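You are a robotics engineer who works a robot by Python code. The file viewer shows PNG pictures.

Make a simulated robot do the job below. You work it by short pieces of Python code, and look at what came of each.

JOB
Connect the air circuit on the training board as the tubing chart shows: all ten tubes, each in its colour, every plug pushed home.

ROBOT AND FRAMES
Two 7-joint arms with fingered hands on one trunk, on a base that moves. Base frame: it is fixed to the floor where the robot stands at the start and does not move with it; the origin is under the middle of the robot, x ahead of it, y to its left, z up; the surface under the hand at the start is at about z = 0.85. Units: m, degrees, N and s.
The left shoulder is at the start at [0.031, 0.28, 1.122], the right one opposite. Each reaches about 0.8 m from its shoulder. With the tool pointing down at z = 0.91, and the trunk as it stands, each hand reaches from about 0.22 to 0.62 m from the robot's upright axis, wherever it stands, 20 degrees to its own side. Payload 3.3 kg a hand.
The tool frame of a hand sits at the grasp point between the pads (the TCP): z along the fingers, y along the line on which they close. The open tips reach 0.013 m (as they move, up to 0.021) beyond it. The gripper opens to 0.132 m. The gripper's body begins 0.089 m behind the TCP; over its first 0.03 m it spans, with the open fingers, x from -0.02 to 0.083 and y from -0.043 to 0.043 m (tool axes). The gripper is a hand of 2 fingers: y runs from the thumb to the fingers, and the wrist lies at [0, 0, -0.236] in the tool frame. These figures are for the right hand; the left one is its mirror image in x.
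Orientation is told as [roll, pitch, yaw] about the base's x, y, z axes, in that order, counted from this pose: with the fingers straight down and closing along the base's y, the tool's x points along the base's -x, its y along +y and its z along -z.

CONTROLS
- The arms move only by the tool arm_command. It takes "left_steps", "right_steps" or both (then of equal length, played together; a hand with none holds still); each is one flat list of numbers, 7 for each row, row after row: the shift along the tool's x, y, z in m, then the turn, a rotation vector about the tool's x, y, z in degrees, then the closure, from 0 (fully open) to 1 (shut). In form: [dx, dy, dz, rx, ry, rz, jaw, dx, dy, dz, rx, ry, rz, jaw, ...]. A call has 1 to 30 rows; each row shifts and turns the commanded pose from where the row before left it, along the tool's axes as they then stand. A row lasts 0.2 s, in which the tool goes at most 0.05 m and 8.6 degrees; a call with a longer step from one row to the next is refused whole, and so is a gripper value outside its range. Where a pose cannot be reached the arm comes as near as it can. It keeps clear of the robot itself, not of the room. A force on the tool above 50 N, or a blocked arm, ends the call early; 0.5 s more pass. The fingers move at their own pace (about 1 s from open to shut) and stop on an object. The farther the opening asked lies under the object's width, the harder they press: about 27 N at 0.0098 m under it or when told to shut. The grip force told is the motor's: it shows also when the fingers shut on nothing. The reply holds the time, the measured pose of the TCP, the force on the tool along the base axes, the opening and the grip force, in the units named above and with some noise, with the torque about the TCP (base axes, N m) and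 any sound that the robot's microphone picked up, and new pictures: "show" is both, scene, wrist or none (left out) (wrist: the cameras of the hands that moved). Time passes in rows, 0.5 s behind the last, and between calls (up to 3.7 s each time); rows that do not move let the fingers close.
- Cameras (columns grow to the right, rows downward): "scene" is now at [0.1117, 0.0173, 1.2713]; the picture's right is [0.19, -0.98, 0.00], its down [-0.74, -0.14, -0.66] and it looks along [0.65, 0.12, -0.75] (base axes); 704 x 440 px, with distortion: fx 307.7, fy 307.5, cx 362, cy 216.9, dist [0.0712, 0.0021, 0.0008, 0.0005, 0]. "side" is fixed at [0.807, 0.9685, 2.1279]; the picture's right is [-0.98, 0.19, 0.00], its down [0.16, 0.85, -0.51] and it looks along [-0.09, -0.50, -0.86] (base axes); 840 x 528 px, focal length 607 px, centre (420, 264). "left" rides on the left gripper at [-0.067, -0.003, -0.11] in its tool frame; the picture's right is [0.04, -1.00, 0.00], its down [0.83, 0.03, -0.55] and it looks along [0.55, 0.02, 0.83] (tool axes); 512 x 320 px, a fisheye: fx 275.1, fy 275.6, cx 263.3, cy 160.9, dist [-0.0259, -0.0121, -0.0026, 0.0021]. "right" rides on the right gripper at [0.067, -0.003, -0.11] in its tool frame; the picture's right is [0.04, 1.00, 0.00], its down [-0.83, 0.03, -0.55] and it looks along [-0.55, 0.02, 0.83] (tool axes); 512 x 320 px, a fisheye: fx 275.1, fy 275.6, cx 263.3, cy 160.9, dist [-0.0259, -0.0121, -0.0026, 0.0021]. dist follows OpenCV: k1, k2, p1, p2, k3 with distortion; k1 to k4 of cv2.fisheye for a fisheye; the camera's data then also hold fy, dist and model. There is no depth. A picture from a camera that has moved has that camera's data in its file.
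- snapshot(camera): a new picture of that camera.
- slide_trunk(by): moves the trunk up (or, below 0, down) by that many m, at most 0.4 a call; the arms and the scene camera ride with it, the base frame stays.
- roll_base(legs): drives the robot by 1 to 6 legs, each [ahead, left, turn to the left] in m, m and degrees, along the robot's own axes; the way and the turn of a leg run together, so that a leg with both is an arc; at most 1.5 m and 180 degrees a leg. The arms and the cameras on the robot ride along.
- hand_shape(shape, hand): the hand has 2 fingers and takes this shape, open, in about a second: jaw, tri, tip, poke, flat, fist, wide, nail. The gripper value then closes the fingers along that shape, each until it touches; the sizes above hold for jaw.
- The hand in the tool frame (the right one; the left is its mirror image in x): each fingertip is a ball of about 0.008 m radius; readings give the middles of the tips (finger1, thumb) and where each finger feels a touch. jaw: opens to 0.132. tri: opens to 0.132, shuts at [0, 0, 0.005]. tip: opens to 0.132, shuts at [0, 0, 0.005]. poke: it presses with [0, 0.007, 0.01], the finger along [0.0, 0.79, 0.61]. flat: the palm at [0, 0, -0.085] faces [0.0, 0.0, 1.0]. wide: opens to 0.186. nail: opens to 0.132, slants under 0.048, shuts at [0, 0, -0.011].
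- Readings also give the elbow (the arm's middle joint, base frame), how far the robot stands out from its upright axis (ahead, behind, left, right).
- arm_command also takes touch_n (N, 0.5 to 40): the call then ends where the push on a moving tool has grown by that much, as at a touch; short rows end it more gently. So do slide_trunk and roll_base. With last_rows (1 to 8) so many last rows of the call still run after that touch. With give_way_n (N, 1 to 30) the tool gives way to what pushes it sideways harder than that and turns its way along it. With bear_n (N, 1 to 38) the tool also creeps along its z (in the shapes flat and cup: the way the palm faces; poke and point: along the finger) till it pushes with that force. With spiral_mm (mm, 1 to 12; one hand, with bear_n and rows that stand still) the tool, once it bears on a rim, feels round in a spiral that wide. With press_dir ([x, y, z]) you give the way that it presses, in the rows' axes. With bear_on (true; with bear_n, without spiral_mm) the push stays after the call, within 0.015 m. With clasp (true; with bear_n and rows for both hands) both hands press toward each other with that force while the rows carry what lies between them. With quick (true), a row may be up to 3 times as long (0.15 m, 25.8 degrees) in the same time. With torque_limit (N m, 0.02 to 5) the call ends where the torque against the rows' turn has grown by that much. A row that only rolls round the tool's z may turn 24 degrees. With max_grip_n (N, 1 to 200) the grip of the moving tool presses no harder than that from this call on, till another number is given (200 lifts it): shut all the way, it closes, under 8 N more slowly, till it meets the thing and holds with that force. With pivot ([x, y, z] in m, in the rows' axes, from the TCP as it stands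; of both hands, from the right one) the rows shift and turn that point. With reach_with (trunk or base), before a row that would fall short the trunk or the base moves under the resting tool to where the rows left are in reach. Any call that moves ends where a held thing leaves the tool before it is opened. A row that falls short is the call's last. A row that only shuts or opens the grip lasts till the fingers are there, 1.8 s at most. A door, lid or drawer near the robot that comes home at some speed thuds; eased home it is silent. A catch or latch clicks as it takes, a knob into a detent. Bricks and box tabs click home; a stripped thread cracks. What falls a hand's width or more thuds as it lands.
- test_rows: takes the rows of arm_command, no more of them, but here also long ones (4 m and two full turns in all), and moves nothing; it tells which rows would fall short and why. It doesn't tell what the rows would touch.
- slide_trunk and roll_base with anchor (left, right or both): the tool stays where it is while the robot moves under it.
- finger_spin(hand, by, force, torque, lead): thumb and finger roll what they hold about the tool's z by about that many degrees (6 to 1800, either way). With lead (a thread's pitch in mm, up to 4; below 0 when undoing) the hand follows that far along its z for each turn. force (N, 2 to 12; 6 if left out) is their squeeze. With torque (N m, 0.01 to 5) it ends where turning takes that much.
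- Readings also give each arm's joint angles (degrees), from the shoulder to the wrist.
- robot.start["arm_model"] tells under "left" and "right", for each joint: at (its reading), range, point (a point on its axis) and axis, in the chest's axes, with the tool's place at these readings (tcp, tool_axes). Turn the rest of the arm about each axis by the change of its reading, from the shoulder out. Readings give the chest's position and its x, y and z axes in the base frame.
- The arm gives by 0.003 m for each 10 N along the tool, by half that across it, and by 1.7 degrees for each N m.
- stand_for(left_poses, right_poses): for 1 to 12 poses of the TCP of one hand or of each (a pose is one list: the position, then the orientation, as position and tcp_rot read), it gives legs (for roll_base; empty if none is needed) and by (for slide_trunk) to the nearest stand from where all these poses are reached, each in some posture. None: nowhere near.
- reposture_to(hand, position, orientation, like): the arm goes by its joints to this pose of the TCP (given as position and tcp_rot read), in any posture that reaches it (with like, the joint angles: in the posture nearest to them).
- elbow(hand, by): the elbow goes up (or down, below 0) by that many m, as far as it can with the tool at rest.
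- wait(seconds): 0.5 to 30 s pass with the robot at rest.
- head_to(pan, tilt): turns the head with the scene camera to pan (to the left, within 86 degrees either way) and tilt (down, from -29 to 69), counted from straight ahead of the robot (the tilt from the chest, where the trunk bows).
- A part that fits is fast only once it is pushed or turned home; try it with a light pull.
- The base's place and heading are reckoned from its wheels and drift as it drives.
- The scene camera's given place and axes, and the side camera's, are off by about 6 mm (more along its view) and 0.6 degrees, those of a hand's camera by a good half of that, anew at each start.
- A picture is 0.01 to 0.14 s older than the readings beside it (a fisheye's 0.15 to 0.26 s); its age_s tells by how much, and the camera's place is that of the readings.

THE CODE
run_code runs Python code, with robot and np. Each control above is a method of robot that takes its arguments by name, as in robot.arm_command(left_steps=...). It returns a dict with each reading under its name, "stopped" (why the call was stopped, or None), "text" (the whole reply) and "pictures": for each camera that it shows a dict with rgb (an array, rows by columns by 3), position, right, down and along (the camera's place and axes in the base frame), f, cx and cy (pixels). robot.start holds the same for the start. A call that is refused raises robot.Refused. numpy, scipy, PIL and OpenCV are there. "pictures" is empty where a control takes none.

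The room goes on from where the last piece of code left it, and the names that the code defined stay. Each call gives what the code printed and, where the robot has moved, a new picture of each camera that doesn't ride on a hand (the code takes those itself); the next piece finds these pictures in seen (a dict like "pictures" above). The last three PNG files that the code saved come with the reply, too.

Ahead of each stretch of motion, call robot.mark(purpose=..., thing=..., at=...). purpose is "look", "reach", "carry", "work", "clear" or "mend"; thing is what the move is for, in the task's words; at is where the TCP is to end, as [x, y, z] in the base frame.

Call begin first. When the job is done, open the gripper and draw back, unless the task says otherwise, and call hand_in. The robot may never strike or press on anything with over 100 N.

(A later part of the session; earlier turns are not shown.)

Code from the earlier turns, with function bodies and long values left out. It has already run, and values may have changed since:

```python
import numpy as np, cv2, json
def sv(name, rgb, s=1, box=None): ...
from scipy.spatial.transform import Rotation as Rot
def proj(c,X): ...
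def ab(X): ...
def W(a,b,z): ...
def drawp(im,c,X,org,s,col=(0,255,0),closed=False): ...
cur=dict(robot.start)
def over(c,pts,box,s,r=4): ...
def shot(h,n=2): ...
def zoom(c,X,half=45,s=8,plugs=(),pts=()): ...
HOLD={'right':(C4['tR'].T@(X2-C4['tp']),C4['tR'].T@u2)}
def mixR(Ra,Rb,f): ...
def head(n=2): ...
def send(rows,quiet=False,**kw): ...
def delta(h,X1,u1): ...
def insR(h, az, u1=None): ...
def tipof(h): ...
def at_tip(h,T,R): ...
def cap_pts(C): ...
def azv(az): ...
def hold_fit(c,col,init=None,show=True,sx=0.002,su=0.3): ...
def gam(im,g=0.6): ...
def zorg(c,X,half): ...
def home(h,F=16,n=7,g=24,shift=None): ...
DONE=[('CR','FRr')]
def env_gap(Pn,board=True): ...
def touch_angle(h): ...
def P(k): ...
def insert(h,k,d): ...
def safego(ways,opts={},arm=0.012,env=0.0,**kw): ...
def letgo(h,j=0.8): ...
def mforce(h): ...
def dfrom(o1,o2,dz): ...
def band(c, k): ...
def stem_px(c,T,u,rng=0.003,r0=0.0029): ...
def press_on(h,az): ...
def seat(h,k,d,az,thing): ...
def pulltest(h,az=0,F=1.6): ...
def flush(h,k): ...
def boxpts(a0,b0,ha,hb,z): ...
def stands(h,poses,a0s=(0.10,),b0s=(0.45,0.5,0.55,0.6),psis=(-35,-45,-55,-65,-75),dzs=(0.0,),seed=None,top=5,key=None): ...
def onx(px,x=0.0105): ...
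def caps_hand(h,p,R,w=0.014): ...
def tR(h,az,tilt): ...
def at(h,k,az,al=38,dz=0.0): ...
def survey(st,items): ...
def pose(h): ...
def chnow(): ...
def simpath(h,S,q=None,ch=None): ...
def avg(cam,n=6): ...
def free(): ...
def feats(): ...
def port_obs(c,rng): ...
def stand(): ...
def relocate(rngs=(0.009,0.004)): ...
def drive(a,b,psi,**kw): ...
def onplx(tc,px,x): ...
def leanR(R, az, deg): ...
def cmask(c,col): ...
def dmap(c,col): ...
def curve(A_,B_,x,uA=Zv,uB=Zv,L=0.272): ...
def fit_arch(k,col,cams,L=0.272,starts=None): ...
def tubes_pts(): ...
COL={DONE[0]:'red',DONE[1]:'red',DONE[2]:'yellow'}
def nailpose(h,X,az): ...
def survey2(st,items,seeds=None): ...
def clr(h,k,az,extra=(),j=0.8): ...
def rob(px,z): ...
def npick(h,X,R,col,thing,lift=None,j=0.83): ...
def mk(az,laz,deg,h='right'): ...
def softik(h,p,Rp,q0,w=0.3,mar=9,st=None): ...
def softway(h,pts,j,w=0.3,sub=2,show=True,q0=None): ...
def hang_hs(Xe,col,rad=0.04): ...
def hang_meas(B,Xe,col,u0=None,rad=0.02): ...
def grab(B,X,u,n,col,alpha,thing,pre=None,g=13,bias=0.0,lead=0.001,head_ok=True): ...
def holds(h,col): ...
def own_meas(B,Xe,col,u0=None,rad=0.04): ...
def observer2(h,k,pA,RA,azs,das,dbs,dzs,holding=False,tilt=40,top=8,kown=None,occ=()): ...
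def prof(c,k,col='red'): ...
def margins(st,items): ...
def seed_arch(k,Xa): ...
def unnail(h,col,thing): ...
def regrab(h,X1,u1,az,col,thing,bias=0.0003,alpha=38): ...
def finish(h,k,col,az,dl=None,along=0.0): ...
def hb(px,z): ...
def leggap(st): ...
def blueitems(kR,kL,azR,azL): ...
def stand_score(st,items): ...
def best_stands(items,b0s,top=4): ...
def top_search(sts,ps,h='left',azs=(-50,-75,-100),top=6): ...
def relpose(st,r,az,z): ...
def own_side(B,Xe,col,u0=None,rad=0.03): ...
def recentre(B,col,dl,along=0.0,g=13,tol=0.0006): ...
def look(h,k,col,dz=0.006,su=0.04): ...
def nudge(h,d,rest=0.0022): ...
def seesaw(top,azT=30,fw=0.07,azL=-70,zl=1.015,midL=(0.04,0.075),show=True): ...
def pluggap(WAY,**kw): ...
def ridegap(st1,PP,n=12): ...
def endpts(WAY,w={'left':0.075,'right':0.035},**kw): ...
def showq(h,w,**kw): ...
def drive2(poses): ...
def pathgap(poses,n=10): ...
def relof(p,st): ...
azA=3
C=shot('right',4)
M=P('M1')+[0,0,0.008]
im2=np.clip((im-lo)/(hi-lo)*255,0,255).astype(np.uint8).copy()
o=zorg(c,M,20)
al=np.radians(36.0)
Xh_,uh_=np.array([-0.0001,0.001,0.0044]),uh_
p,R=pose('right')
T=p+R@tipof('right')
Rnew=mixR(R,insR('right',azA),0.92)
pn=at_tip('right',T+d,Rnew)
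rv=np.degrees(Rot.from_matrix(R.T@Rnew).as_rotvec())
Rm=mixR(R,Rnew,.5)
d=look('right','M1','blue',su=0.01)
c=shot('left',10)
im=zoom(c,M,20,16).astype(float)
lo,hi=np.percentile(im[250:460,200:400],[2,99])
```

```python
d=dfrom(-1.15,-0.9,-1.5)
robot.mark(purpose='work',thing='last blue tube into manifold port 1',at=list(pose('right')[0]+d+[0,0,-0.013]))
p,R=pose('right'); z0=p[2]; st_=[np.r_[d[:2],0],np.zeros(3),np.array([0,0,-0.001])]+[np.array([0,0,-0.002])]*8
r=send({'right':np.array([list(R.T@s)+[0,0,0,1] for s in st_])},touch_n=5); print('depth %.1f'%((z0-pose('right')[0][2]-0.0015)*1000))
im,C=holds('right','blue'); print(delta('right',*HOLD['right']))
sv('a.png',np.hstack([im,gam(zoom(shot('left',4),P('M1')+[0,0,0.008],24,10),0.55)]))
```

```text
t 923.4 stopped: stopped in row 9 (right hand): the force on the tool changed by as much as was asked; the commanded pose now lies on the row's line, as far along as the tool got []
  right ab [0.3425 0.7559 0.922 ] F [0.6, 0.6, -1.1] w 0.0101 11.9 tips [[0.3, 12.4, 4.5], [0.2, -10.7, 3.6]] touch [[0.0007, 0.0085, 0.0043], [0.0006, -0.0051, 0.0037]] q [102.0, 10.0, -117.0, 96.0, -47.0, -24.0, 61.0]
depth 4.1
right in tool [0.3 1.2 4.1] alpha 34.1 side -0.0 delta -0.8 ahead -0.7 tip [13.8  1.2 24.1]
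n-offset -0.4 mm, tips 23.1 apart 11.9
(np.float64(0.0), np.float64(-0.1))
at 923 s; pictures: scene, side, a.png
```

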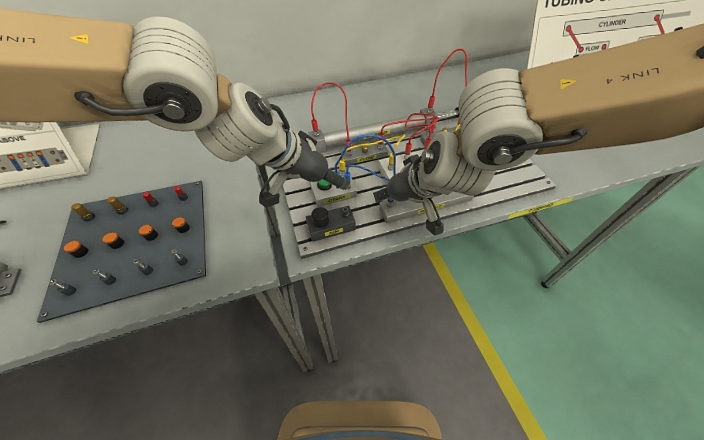

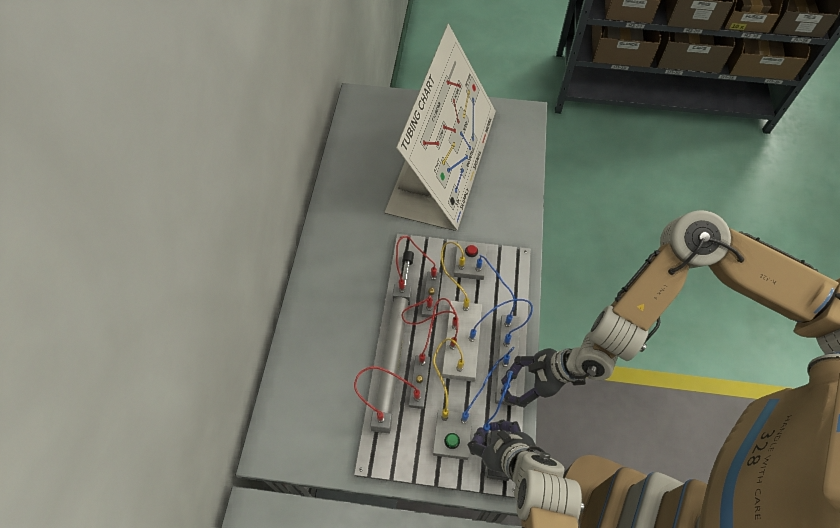

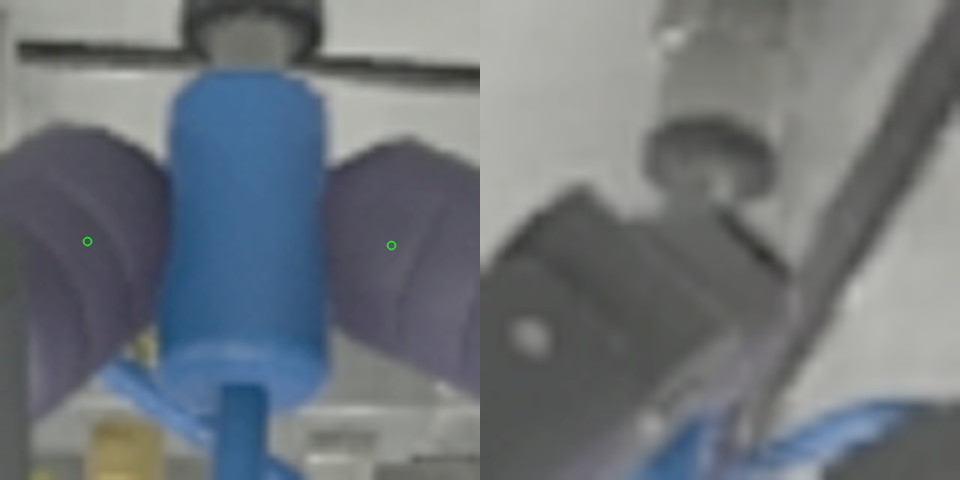

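```python
ok=home('right',18,8,26,-0.0014*azv(azA))
if not ok: ok=press_on('right',azA)
print('snap',ok,touch_angle('right'),cur['right_finger_force'])
if ok: ok=pulltest('right',azA)
c=shot('right',6); prof(c,'M1','blue'); sv('a.png',gam(zoom(c,P('M1')+[0,0,0.002],24,12),0.55)); print('left',touch_angle('left'),cur['left_finger_force'])
```

```text
t 925.2 stopped: None []
  right ab [0.3425 0.7554 0.9174] F [3.1, -2.4, 15.9] w 0.0109 25.5 tips [[0.3, 12.7, 3.7], [0.8, -9.7, 3.5]] touch [[-0.0004, 0.0085, 0.0024], [0.0001, -0.0053, 0.0027]] q [101.0, 10.0, -118.0, 96.0, -46.0, -25.0, 61.0]
sank 6.7
t 926.8 stopped: None ['heard: snap']
  right ab [0.3429 0.7552 0.9148] F [0.8, -1.0, 13.8] w 0.0109 26.0 tips [[0.3, 12.7, 3.7], [0.8, -9.7, 3.5]] touch [[0.0014, 0.0075, 0.0028], [0.0011, -0.0049, 0.0026]] q [100.0, 10.0, -118.0, 95.0, -45.0, -25.0, 60.0]
sank 4.1
snap True n-offset -1.1 mm, tips 22.4 apart 26.0
pull from -1.5 end [1.7, 0.2, -1.8] stopped None rose 2.1
HOLDS
right M1 band mm 2.3 el -28 dist 0.131
left n-offset 0.7 mm, tips 22.4 apart 12.9
at 928 s; pictures: scene, side, a.png
```

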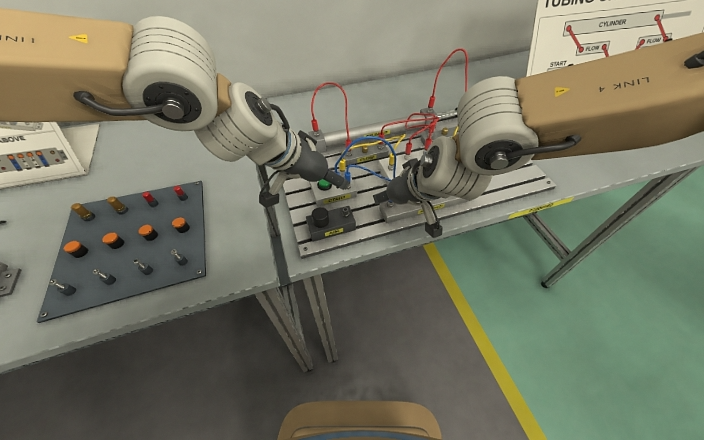

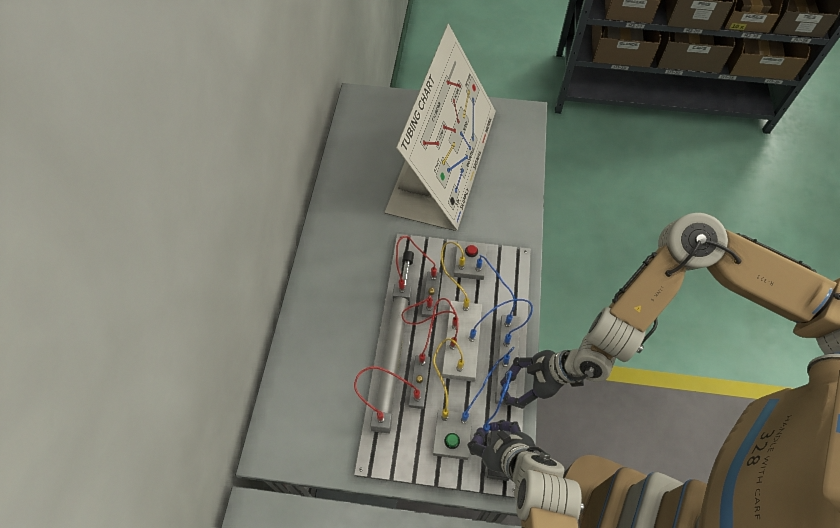

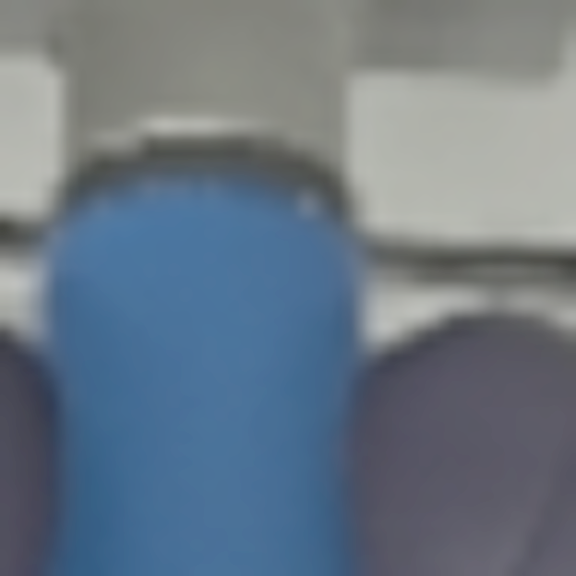

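```python
im,C=holds('left','blue'); print(delta('left',*HOLD['left'])); sv('a.png',im)
azB=-70; RL=insR('left',azB); pL=at_tip('left',P('AIR')+[0,0,0.010],RL); print(env_gap(cap_pts(caps_hand('left',pL-[0,0,.022],RL,0.022))))
obs=observer2('right','AIR',pL,RL,[15,25,35],[-0.10,-0.085,-0.07],[-0.055,-0.04,-0.025],[0.02,0.035])
```

```text
left in tool [0.8 0.5 5.4] alpha 36.6 side -0.5 delta 0.8 ahead -0.4 tip [-13.5   0.3  24.7]
n-offset 0.7 mm, tips 22.4 apart 12.9
(np.float64(1.0), np.float64(-0.9))
{'chart': 0.5256702252035659, 'table': 0.06084149865472594, 'wall': 0.49855608561199327, 'parts': 0.008567697904262482, 'tubes': 0.0517971683533687}
0 (25, -0.07, -0.04, 0.02) [0.031, 0.095, 0.08] {'clear': 0.008, 'dist': 0.214, 'az': 28.0, 'el': -19.0, 'off': 6.0} sep 98 m 29
1 (35, -0.07, -0.04, 0.02) [0.034, 0.089, 0.08] {'clear': 0.006, 'dist': 0.214, 'az': 34.0, 'el': -19.0, 'off': 6.0} sep 104 m 31
2 (35, -0.07, -0.04, 0.035) [0.028, 0.095, 0.08] {'clear': 0.006, 'dist': 0.219, 'az': 34.0, 'el': -22.0, 'off': 8.0} sep 104 m 30
3 (15, -0.085, -0.025, 0.02) [0.033, 0.116, 0.081] {'clear': 0.011, 'dist': 0.221, 'az': 16.0, 'el': -18.0, 'off': 5.0} sep 86 m 22
4 (35, -0.07, -0.055, 0.02) [0.043, 0.08, 0.079] {'clear': 0.009, 'dist': 0.222, 'az': 37.0, 'el': -18.0, 'off': 5.0} sep 107 m 31
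5 (25, -0.085, -0.04, 0.02) [0.042, 0.105, 0.08] {'clear': 0.01, 'dist': 0.227, 'az': 26.0, 'el': -18.0, 'off': 5.0} sep 96 m 25
6 (35, -0.07, -0.055, 0.035) [0.039, 0.085, 0.079] {'clear': 0.009, 'dist': 0.227, 'az': 37.0, 'el': -22.0, 'off': 7.0} sep 107 m 30
7 (25, -0.085, -0.04, 0.035) [0.034, 0.108, 0.08] {'clear': 0.01, 'dist': 0.231, 'az': 26.0, 'el': -21.0, 'off': 7.0} sep 96 m 24
at 928 s; pictures: a.png
```

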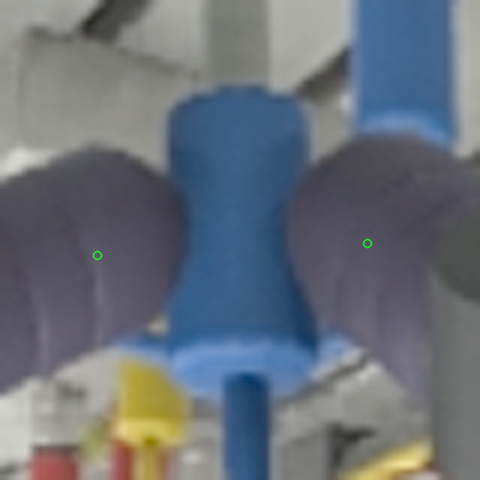

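```python
pO,RO=obs[5]
robot.mark(purpose='clear',thing='last blue tube, manifold end',at=list(pO))
letgo('right',0.8)
p0,R0=pose('right'); pl0,Rl0=pose('left')
WAY={'right':[(p0-R0[:,2]*0.028+W(-.003,0,0),R0,0.8),(W(.275,.755,.955),mixR(R0,RO,.4),0.8),(pO,RO,0.8)],
     'left':[(pL+W(0.012,.003,0.02),mixR(Rl0,RL,.8),1.0),(pL,RL,1.0)]}
robot.mark(purpose='carry',thing='last blue tube to AIR',at=list(pL))
r=safego(WAY,arm=0.02,delay={'left':4},vmax=0.02)
if r: d=look('left','AIR','blue')
```

```text
left q [ 90.  24. -96.  99. -49. -16.  19.] ikerr 0.0 {'chart': (0.523, 0), 'table': (0.083, 8), 'wall': (0.475, 0), 'parts': (0.025, 8), 'tubes': (0.037, 0)}
right q [  93.   22. -101.  119.  -52.  -34.   43.] ikerr 0.0 {'chart': (0.399, 0), 'table': (0.055, 0), 'wall': (0.536, 0), 'parts': (0.007, 0), 'tubes': (0.011, 0)}
arm-arm 0.043 at 8 of 9 end 0.043
   ['every row is in reach']
t 932.3 stopped: None []
  left ab [0.3386 0.8611 0.9497] F [-0.5, 0.3, -0.7] w 0.0099 12.7 tips [[0.8, 12.4, 4.2], [0.4, -10.0, 3.9]] touch [[0.001, 0.0086, 0.0056], [0.001, -0.0049, 0.0046]] q [97.0, 23.0, -106.0, 102.0, -42.0, -14.0, 25.0]
  right ab [0.2581 0.8167 0.95  ] F [0.3, 0.9, 0.3] w 0.0285 0.0 tips [[-0.2, 21.3, 4.7], [0.0, -22.3, 3.8]] touch None q [103.0, 19.0, -115.0, 121.0, -41.0, -33.0, 48.0]
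   meas-cmd right [-0.2 -0.8 -8.9] [-0.05  0.26 -0.04]
   meas-cmd left [-0.   0.7 -0.1] [-0.01  0.14  0.08]
  err right [ 0.4  0.8 -1.8] 0.3
  err left [-0.2  0.8  3. ] 0.4
left in tool [1.3 0.5 6.2] alpha 38.2 side 0.0 delta 1.7 ahead -0.0 tip [-13.6   0.6  25.2]
left across by sleeve 0.5 by stem 0.8 scores 0.56 0.82 tilt seen -0.9 mm per pic px 0.060
   by height [  1.   -1.2 -11.2]
right across by sleeve -2.5 by stem -2.6 scores 0.75 0.93 tilt seen 1.2 mm per pic px 0.066
offset (a,b,z) mm [  1.5  -2.2 -12. ] port [0.3406 0.839  0.9094] tilt [-0.022  0.019 -1.   ]
n-offset 0.9 mm, tips 22.4 apart 12.7
at 932 s; pictures: scene, side, a.png, b.png
```

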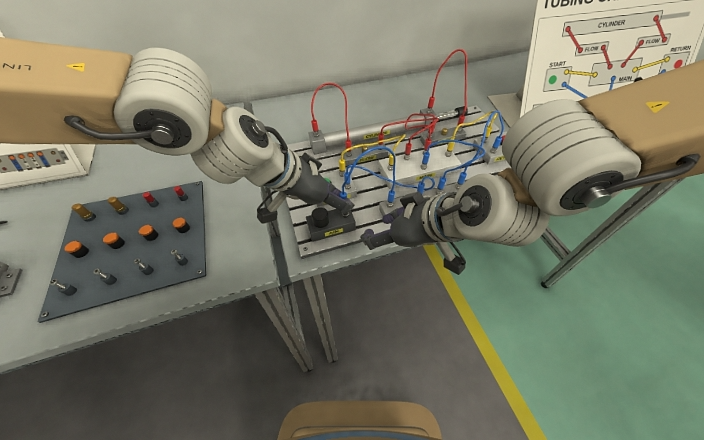

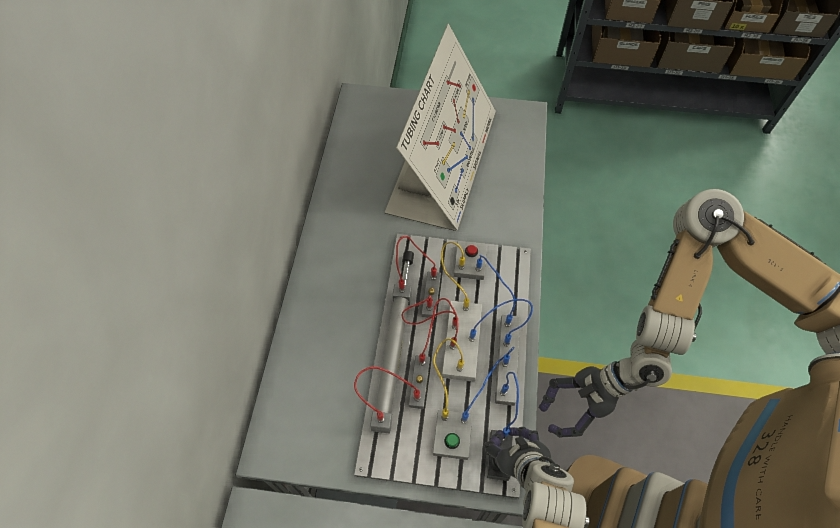

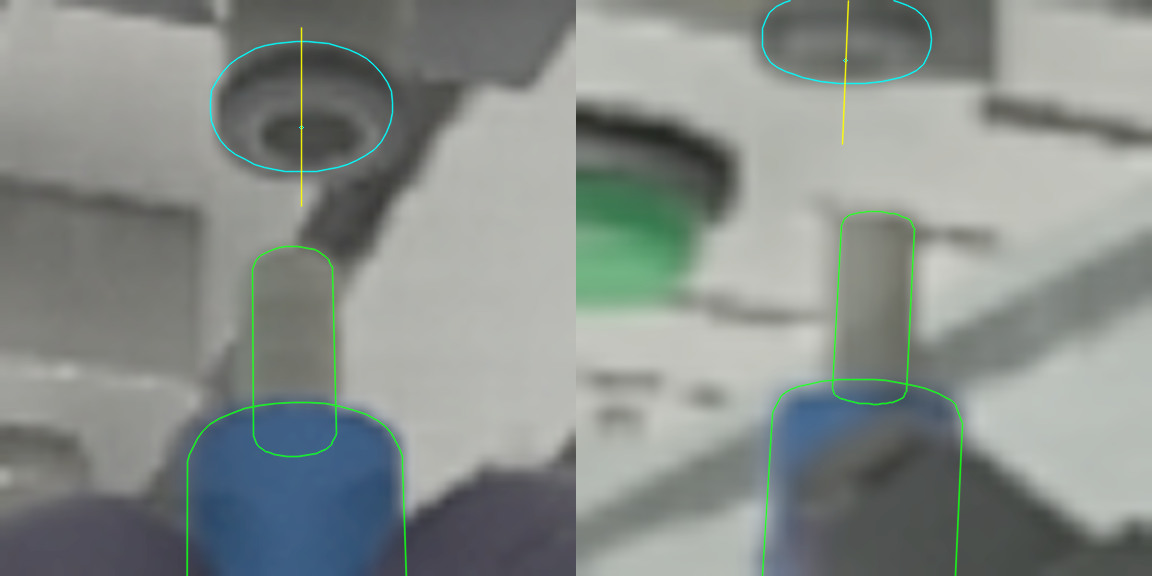

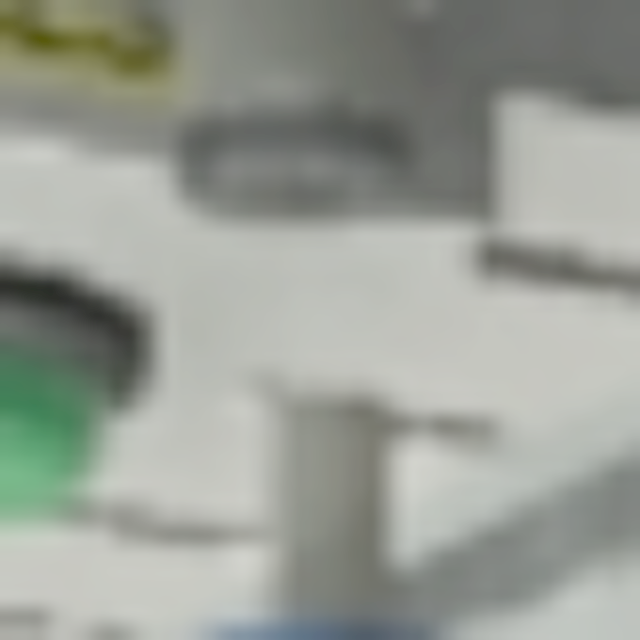

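```python
nudge('left',dfrom(0.9,-2.2,-11.8),rest=0.0035); d=look('left','AIR','blue')
```

```text
left in tool [1.4 0.6 6.3] alpha 37.2 side -0.0 delta 1.8 ahead 0.1 tip [-13.2   0.6  25.5]
left across by sleeve -1.3 by stem -1.4 scores 0.68 0.82 tilt seen -0.8 mm per pic px 0.060
   by height [-2.1  2.4 -2.1]
right across by sleeve -0.2 by stem -0.7 scores 0.82 0.94 tilt seen -1.1 mm per pic px 0.067
offset (a,b,z) mm [-1.1 -1.2 -4.6] port [0.3385 0.837  0.9076] tilt [-0.015  0.003 -1.   ]
n-offset 1.4 mm, tips 22.4 apart 12.3
at 933 s; pictures: scene, side, a.png, b.png
```

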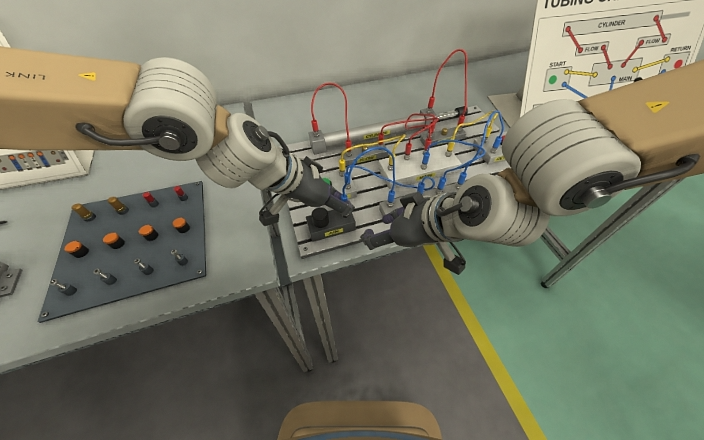

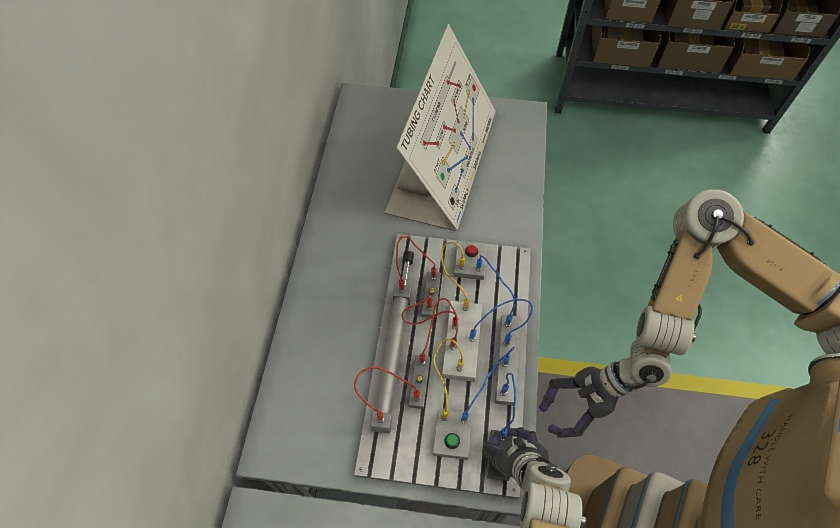

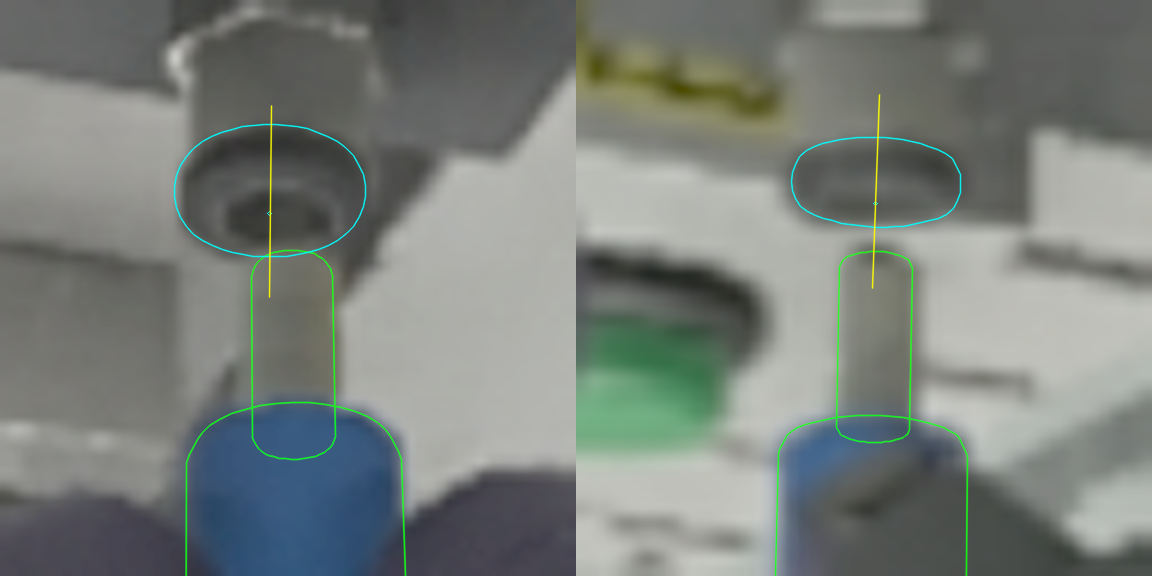

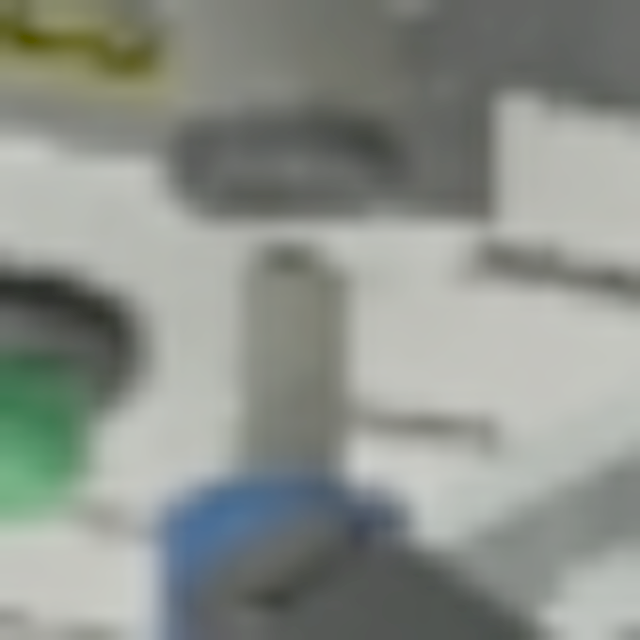

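```python
d=dfrom(-0.75,-0.45,-4.4)
robot.mark(purpose='work',thing='last blue tube into AIR',at=list(pose('left')[0]+d+[0,0,-0.013]))
dep=insert('left','AIR',d)
im,C=holds('left','blue'); print(delta('left',*HOLD['left']))
sv('a.png',np.hstack([im,gam(zoom(shot('right',4),P('AIR')+[0,0,0.008],24,10),0.55)]))
```

```text
t 935.1 stopped: stopped in row 8 (left hand): the force on the tool changed by as much as was asked; the commanded pose now lies on the row's line, as far along as the tool got []
  left ab [0.3419 0.8597 0.9324] F [0.0, 0.5, -1.0] w 0.0099 12.6 tips [[-0.3, 12.3, 4.9], [0.4, -10.0, 3.9]] touch [[0.001, 0.0085, 0.0051], [0.0003, -0.0047, 0.0047]] q [95.0, 22.0, -107.0, 100.0, -40.0, -15.0, 23.0]
depth 4.3
left in tool [0.9 1.1 6. ] alpha 37.6 side 0.5 delta 1.2 ahead 0.1 tip [-13.8   1.3  25.1]
n-offset 0.8 mm, tips 22.3 apart 12.6
(np.float64(1.6), np.float64(-0.8))
at 935 s; pictures: scene, side, a.png
```

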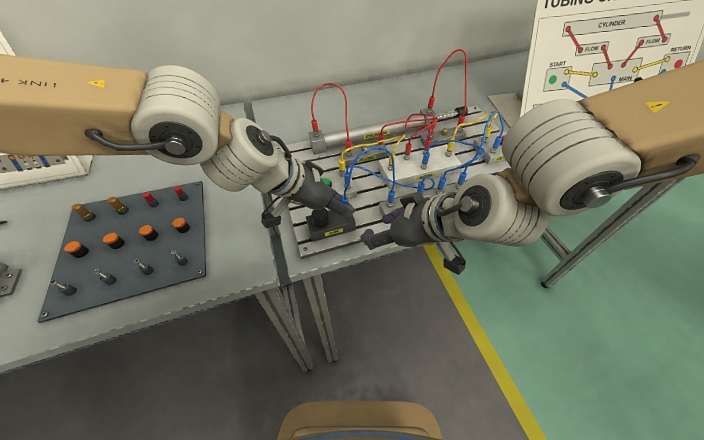

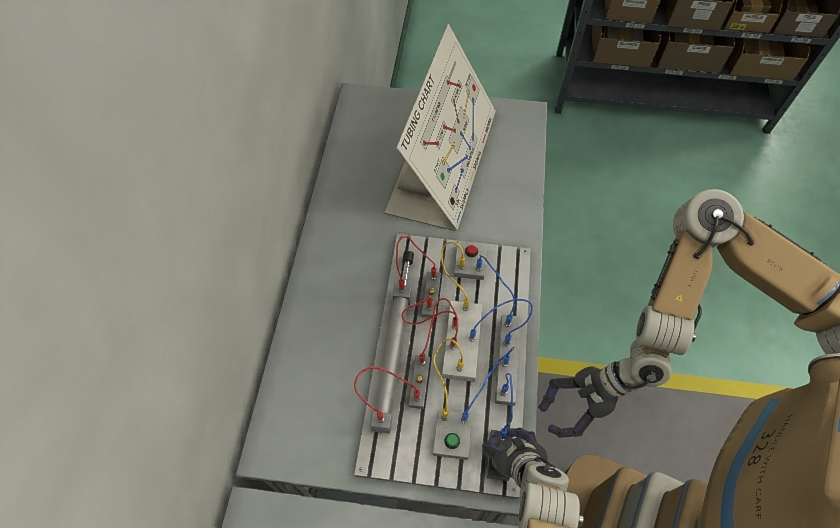

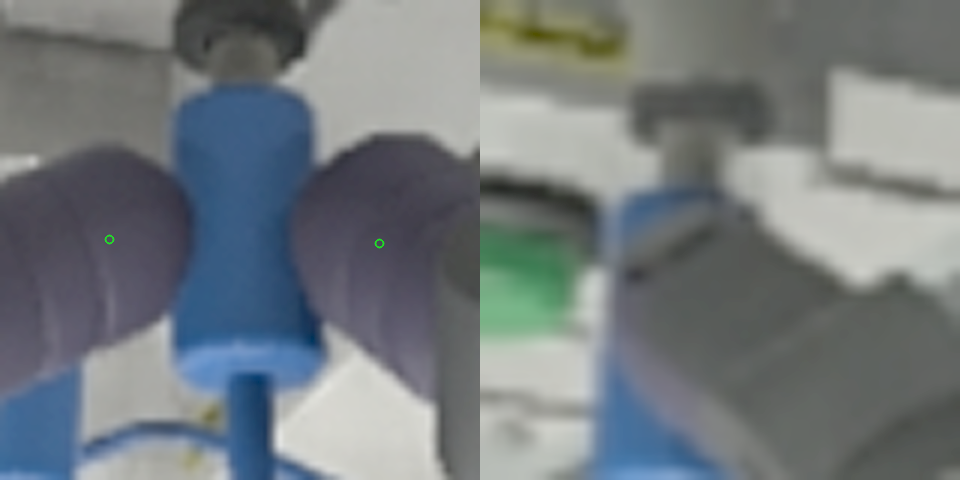

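```python
ok=home('left',18,8,26,-0.0003*azv(azB))
if not ok: ok=press_on('left',azB)
print('snap',ok,touch_angle('left'),cur['left_finger_force'])
if ok: ok=pulltest('left',azB)
c=shot('left',6); prof(c,'AIR','blue'); sv('a.png',np.hstack([gam(zoom(c,P('AIR')+[0,0,0.002],24,12),0.55),gam(zoom(shot('right',6),P('AIR')+[0,0,0.002],16,18),0.55)]))
```

```text
t 936.9 stopped: None ['heard: snap']
  left ab [0.3417 0.859  0.9241] F [-0.5, 4.8, 16.6] w 0.0104 26.1 tips [[-0.7, 13.6, 4.1], [0.4, -8.9, 3.2]] touch [[0.0001, 0.0083, 0.0046], [0.0004, -0.0039, 0.004]] q [93.0, 22.0, -108.0, 98.0, -38.0, -15.0, 21.0]
sank 9.5
snap True n-offset 0.7 mm, tips 22.5 apart 26.1
pull from -0.5 end [-0.2, -0.5, -0.5] stopped stopped in row 7 ( rose 2.2
HOLDS
left AIR band mm 2.8 el -29 dist 0.142
at 940 s; pictures: scene, side, a.png
```

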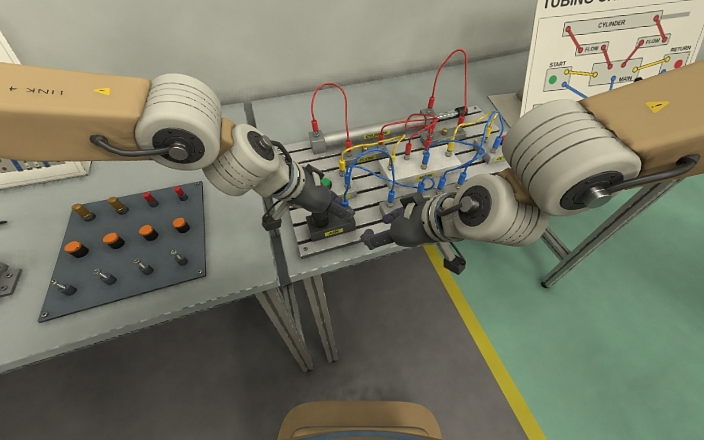

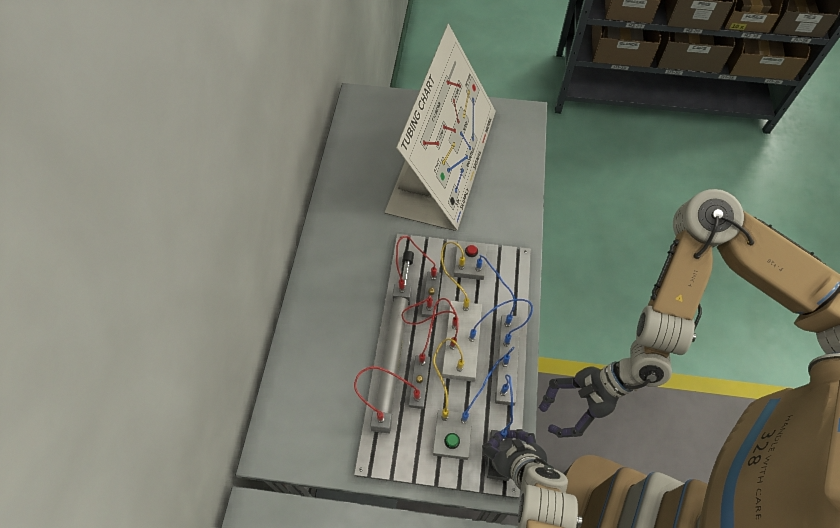

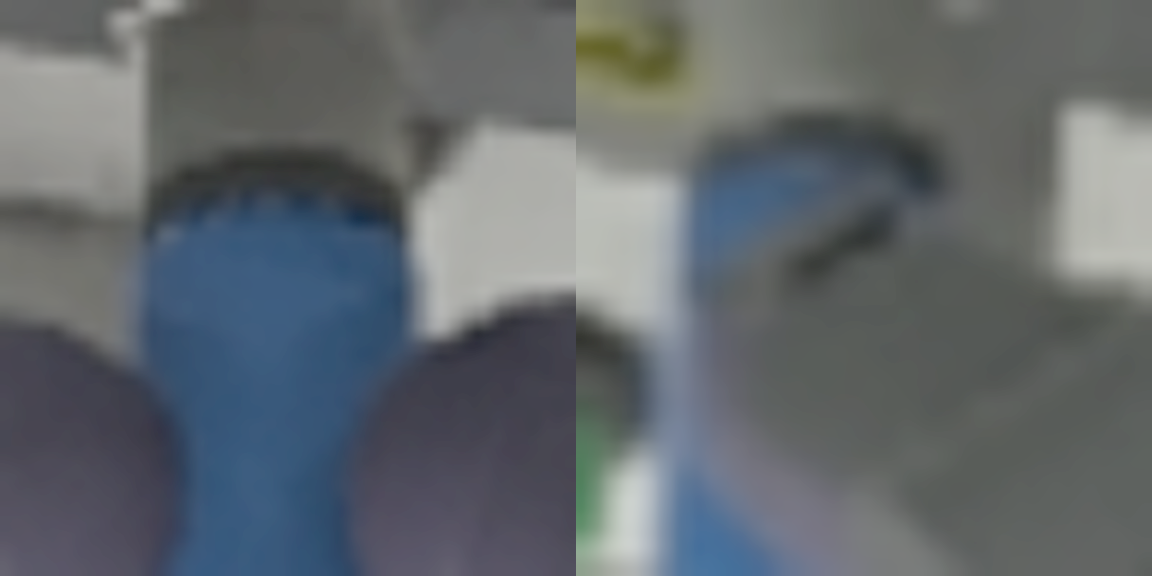

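```python
robot.mark(purpose='clear',thing='last blue tube, AIR end',at=list(pose('left')[0]))
letgo('left',0.8)
k=('M1','AIR'); DONE.append(k); COL[k]='blue'
Cl=shot('left',8); Cr=shot('right',8); prof(Cl,'AIR','blue')
keys=[x for d_ in DONE for x in d_]; print(keys)
def sheet(c,half=12,s=7,flip=True):
    T=[]
    for kk in keys:
        q=proj(c,P(kk)+[0,0,0.006])[0]; H_,W_=c['rgb'].shape[:2]
        if 0<=q[0]<W_ and 0<=q[1]<H_:
            im=gam(zoom(c,P(kk)+[0,0,0.006],half,s),0.7); im=np.ascontiguousarray(im[::-1,::-1] if flip else im)
        else: im=np.zeros((2*half*s,2*half*s,3),np.uint8)
        cv2.putText(im,kk,(3,16),0,0.55,(255,255,255),2); T.append(im)
    return np.vstack([np.hstack(T[:10]),np.hstack(T[10:])])
sv('a.png',np.vstack([sheet(Cl,15,6),sheet(Cr,15,6)]))
sv('b.png',np.hstack([gam(cv2.resize(c['rgb'][::-1,::-1].copy(),None,fx=1.8,fy=1.8,interpolation=cv2.INTER_CUBIC),0.7) for c in(Cl,Cr)]))
```

```text
left AIR band mm 2.9 el -29 dist 0.141
['CR', 'FRr', 'FRl', 'VB', 'Rf', 'VR', 'CL', 'FLl', 'FLr', 'VA', 'Sf', 'VL', 'Rn', 'M4', 'VP', 'M3', 'Sn', 'M2', 'M1', 'AIR']
at 941 s; pictures: scene, side, a.png, b.png
```

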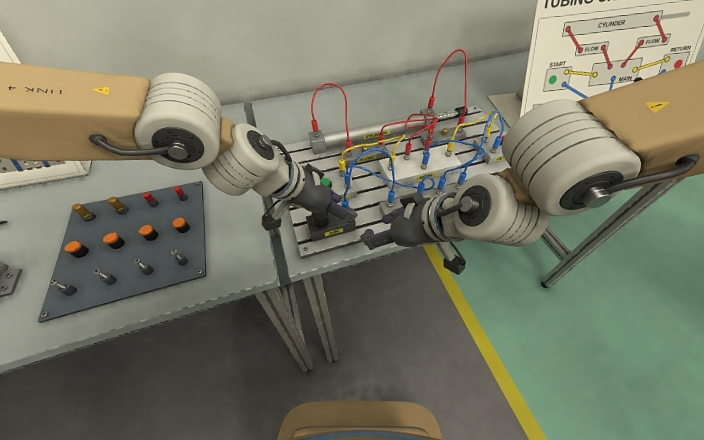

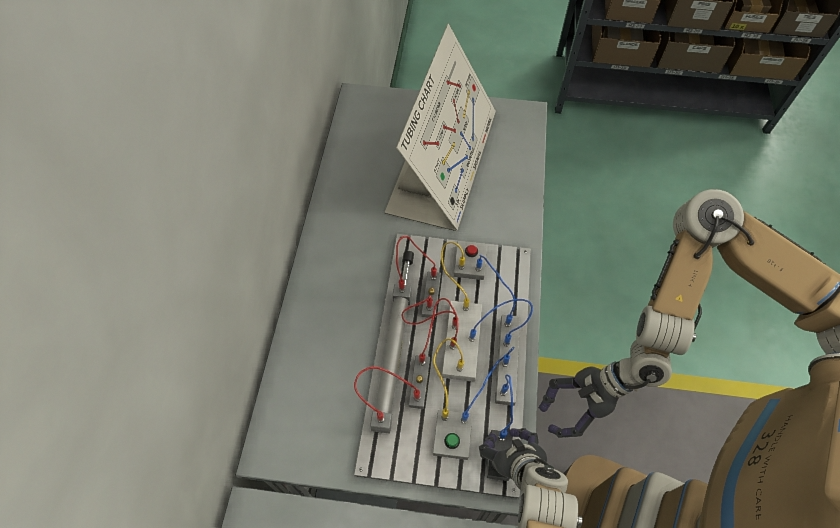

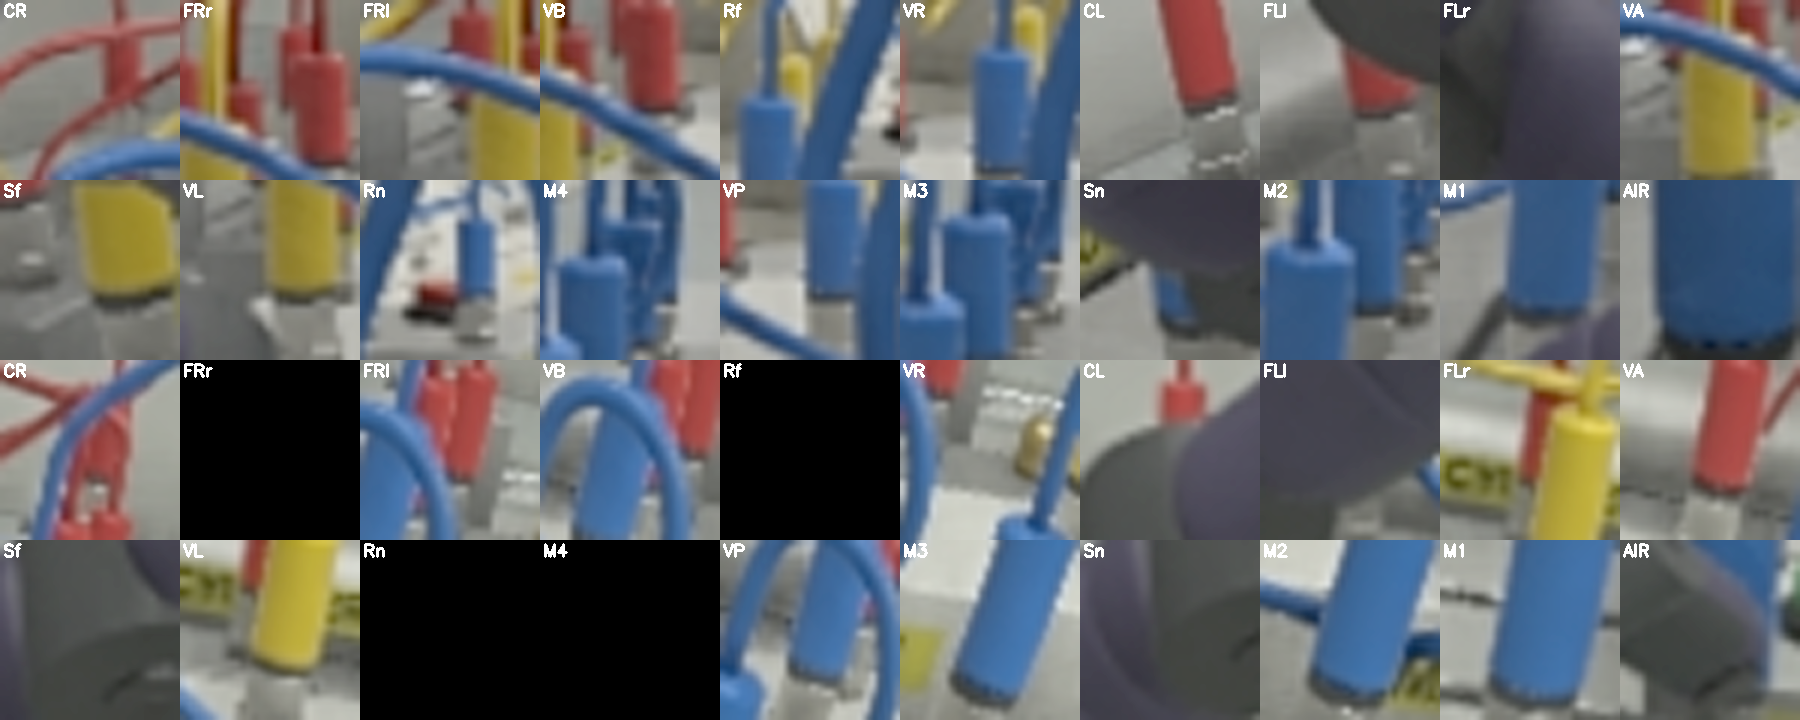

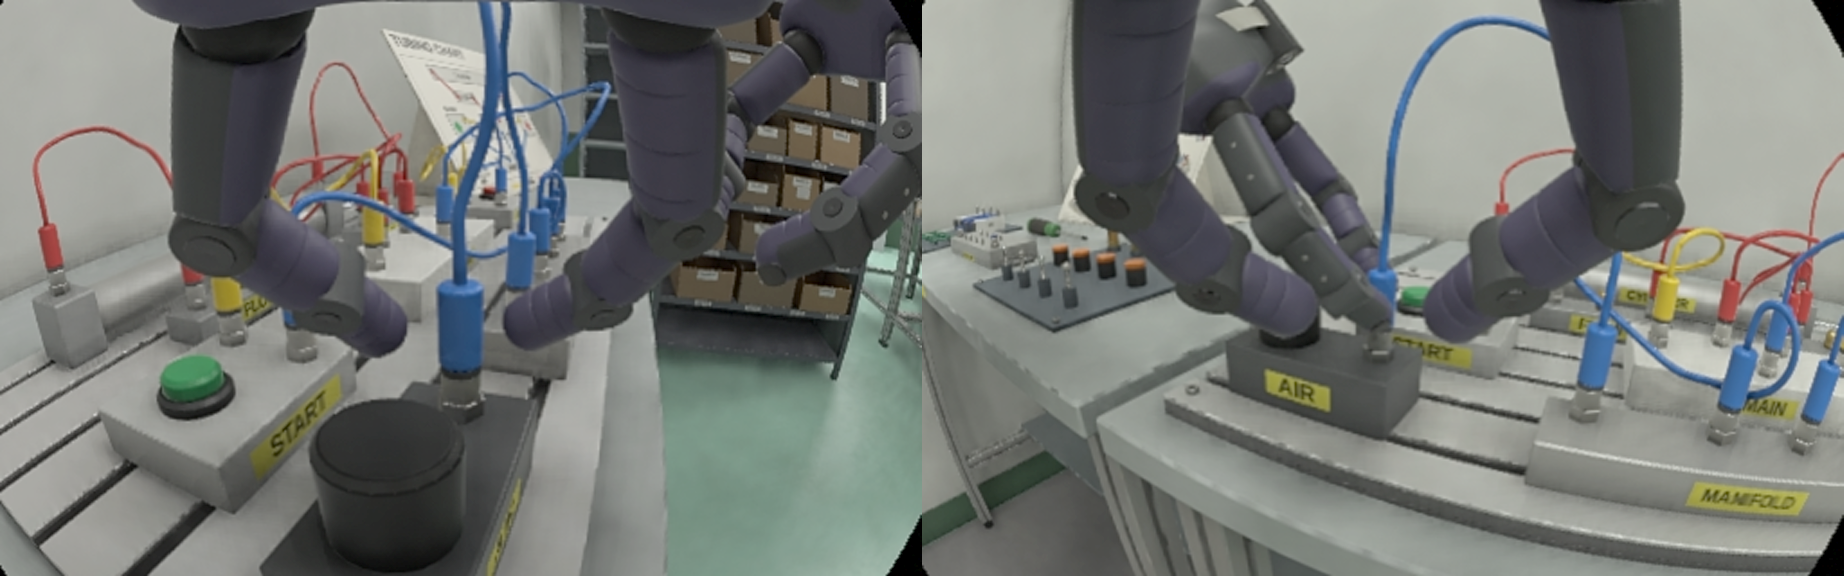

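```python
seed_arch(('M1','AIR'),W(.335,.793,1.035))
pl,Rl=pose('left'); pr,Rr=pose('right')
pLe=W(.25,1.03,1.08); RLe=tR('left',-58,38); pRe=W(.175,.60,1.0); RRe=tR('right',8,42)
WAY={'left':[(pl-Rl[:,2]*0.035+[0,0,0.005],Rl,0.8),(pl-Rl[:,2]*0.075+[0,0,0.025],Rl,0.7),(pLe,RLe,0.0)],'right':[(W(.225,.765,.965),mixR(Rr,RRe,.3),0.8),(W(.19,.68,.985),mixR(Rr,RRe,.7),0.4),(pRe,RRe,0.0)]}
robot.mark(purpose='clear',thing='training board',at=list(pLe))
r=safego(WAY,arm=0.02,vmax=0.03)
if r:
    Cl=shot('left',8); Cr=shot('right',8); H=head(8)
    sv('a.png',np.vstack([sheet(Cr,10,9),sheet(Cl,10,9),sheet(H,10,9,False)]))
    sv('b.png',gam(over(H,[],(270,35,570,260),5),0.85))
    sv('c.png',gam(cv2.resize(Cr['rgb'][::-1,::-1].copy(),None,fx=3.4,fy=3.4,interpolation=cv2.INTER_CUBIC),0.75))
```

```text
len 0.237
left q [ 159.   41. -147.  144.  -27.    0.   52.] ikerr 0.0131 {'chart': (0.53, 0), 'table': (0.069, 0), 'wall': (0.477, 4), 'parts': (0.014, 0), 'tubes': (0.005, 0)}
right q [ 99.  65. -98. 141. -57. -28.  41.] ikerr 0.0 {'chart': (0.371, 11), 'table': (0.088, 0), 'wall': (0.614, 0), 'parts': (0.075, 0), 'tubes': (0.071, 0)}
arm-arm 0.037 at 0 of 12 end 0.291
   ['left hand would fall short: row 10, 11, 12 (row 10: joint 4 at its end (1 is at the shoulder); short by 0.013 m and 1.0 degrees; the last pose is in reach with the trunk moved by -0.1 m; with reach_with the robot looks for a place from which the rows are in reach)']
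NOT MOVED
at 941 s; pictures: scene, side
```

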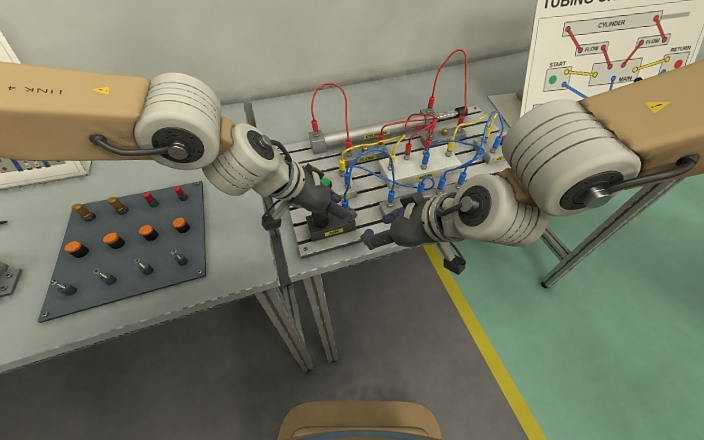

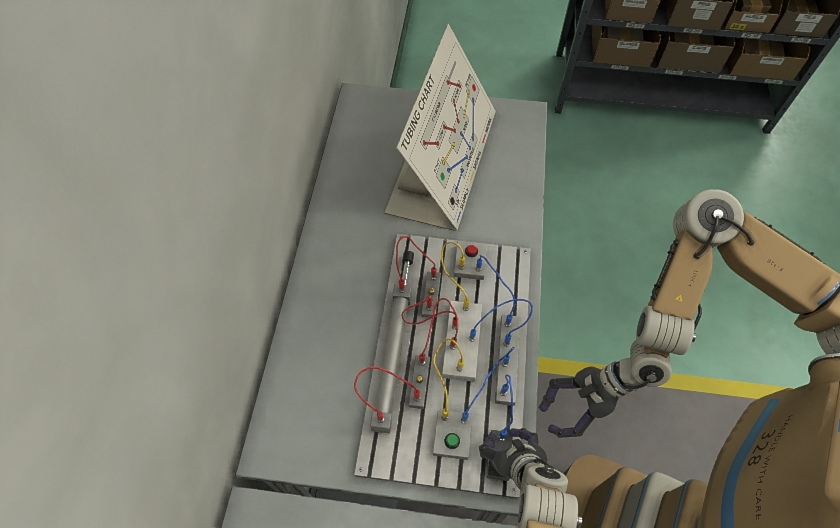

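```python
pLe=W(.30,1.02,1.10); RLe=tR('left',-68,33); pRe=W(.185,.60,1.0); RRe=tR('right',14,38)
WAY={'left':[(pl-Rl[:,2]*0.035+[0,0,0.005],Rl,0.8),(pl-Rl[:,2]*0.075+[0,0,0.025],Rl,0.7),(pLe,RLe,0.0)],'right':[(W(.228,.765,.965),mixR(Rr,RRe,.3),0.8),(W(.195,.68,.985),mixR(Rr,RRe,.7),0.4),(pRe,RRe,0.0)]}
robot.mark(purpose='clear',thing='training board',at=list(pLe))
r=safego(WAY,arm=0.02,vmax=0.03)
if r:
    Cl=shot('left',8); Cr=shot('right',8); H=head(8)
    sv('a.png',np.vstack([sheet(Cr,10,9),sheet(Cl,10,9),sheet(H,10,9,False)]))
    sv('b.png',gam(over(H,[],(270,35,570,260),5),0.85))
    sv('c.png',gam(cv2.resize(Cr['rgb'][::-1,::-1].copy(),None,fx=3.4,fy=3.4,interpolation=cv2.INTER_CUBIC),0.75))
```

```text
left q [120.  55. -92. 130. -66.  10.  35.] ikerr 0.0 {'chart': (0.53, 0), 'table': (0.07, 0), 'wall': (0.475, 4), 'parts': (0.014, 0), 'tubes': (0.006, 0)}
right q [101.  64. -97. 134. -57. -18.  33.] ikerr 0.0 {'chart': (0.359, 10), 'table': (0.089, 0), 'wall': (0.614, 0), 'parts': (0.075, 0), 'tubes': (0.071, 0)}
arm-arm 0.038 at 0 of 11 end 0.307
   ['every row is in reach']
t 943.7 stopped: None []
  left ab [0.3008 1.0379 1.0999] F [0.2, -0.6, -0.5] w 0.1317 0.0 tips [[0.2, 73.9, 4.4], [0.5, -75.2, 5.1]] touch None q [124.0, 55.0, -96.0, 131.0, -63.0, 11.0, 36.0]
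  right ab [0.19   0.6143 1.0011] F [0.7, 1.0, -0.2] w 0.1316 0.1 tips [[0.7, 73.6, 4.9], [0.0, -74.6, 4.0]] touch None q [118.0, 62.0, -119.0, 135.0, -47.0, -17.0, 34.0]
   meas-cmd left [-1.4 -1.4  0.7] [-0.21  0.23 -0.16]
   meas-cmd right [-0.9  0.3 -7.1] [-0.02  0.23  0.11]
  err left [-0.5  0.1  0.2] 0.58
  err right [-0.8  0.8  1.1] 0.15
at 944 s; pictures: scene, side, a.png, b.png, c.png
```

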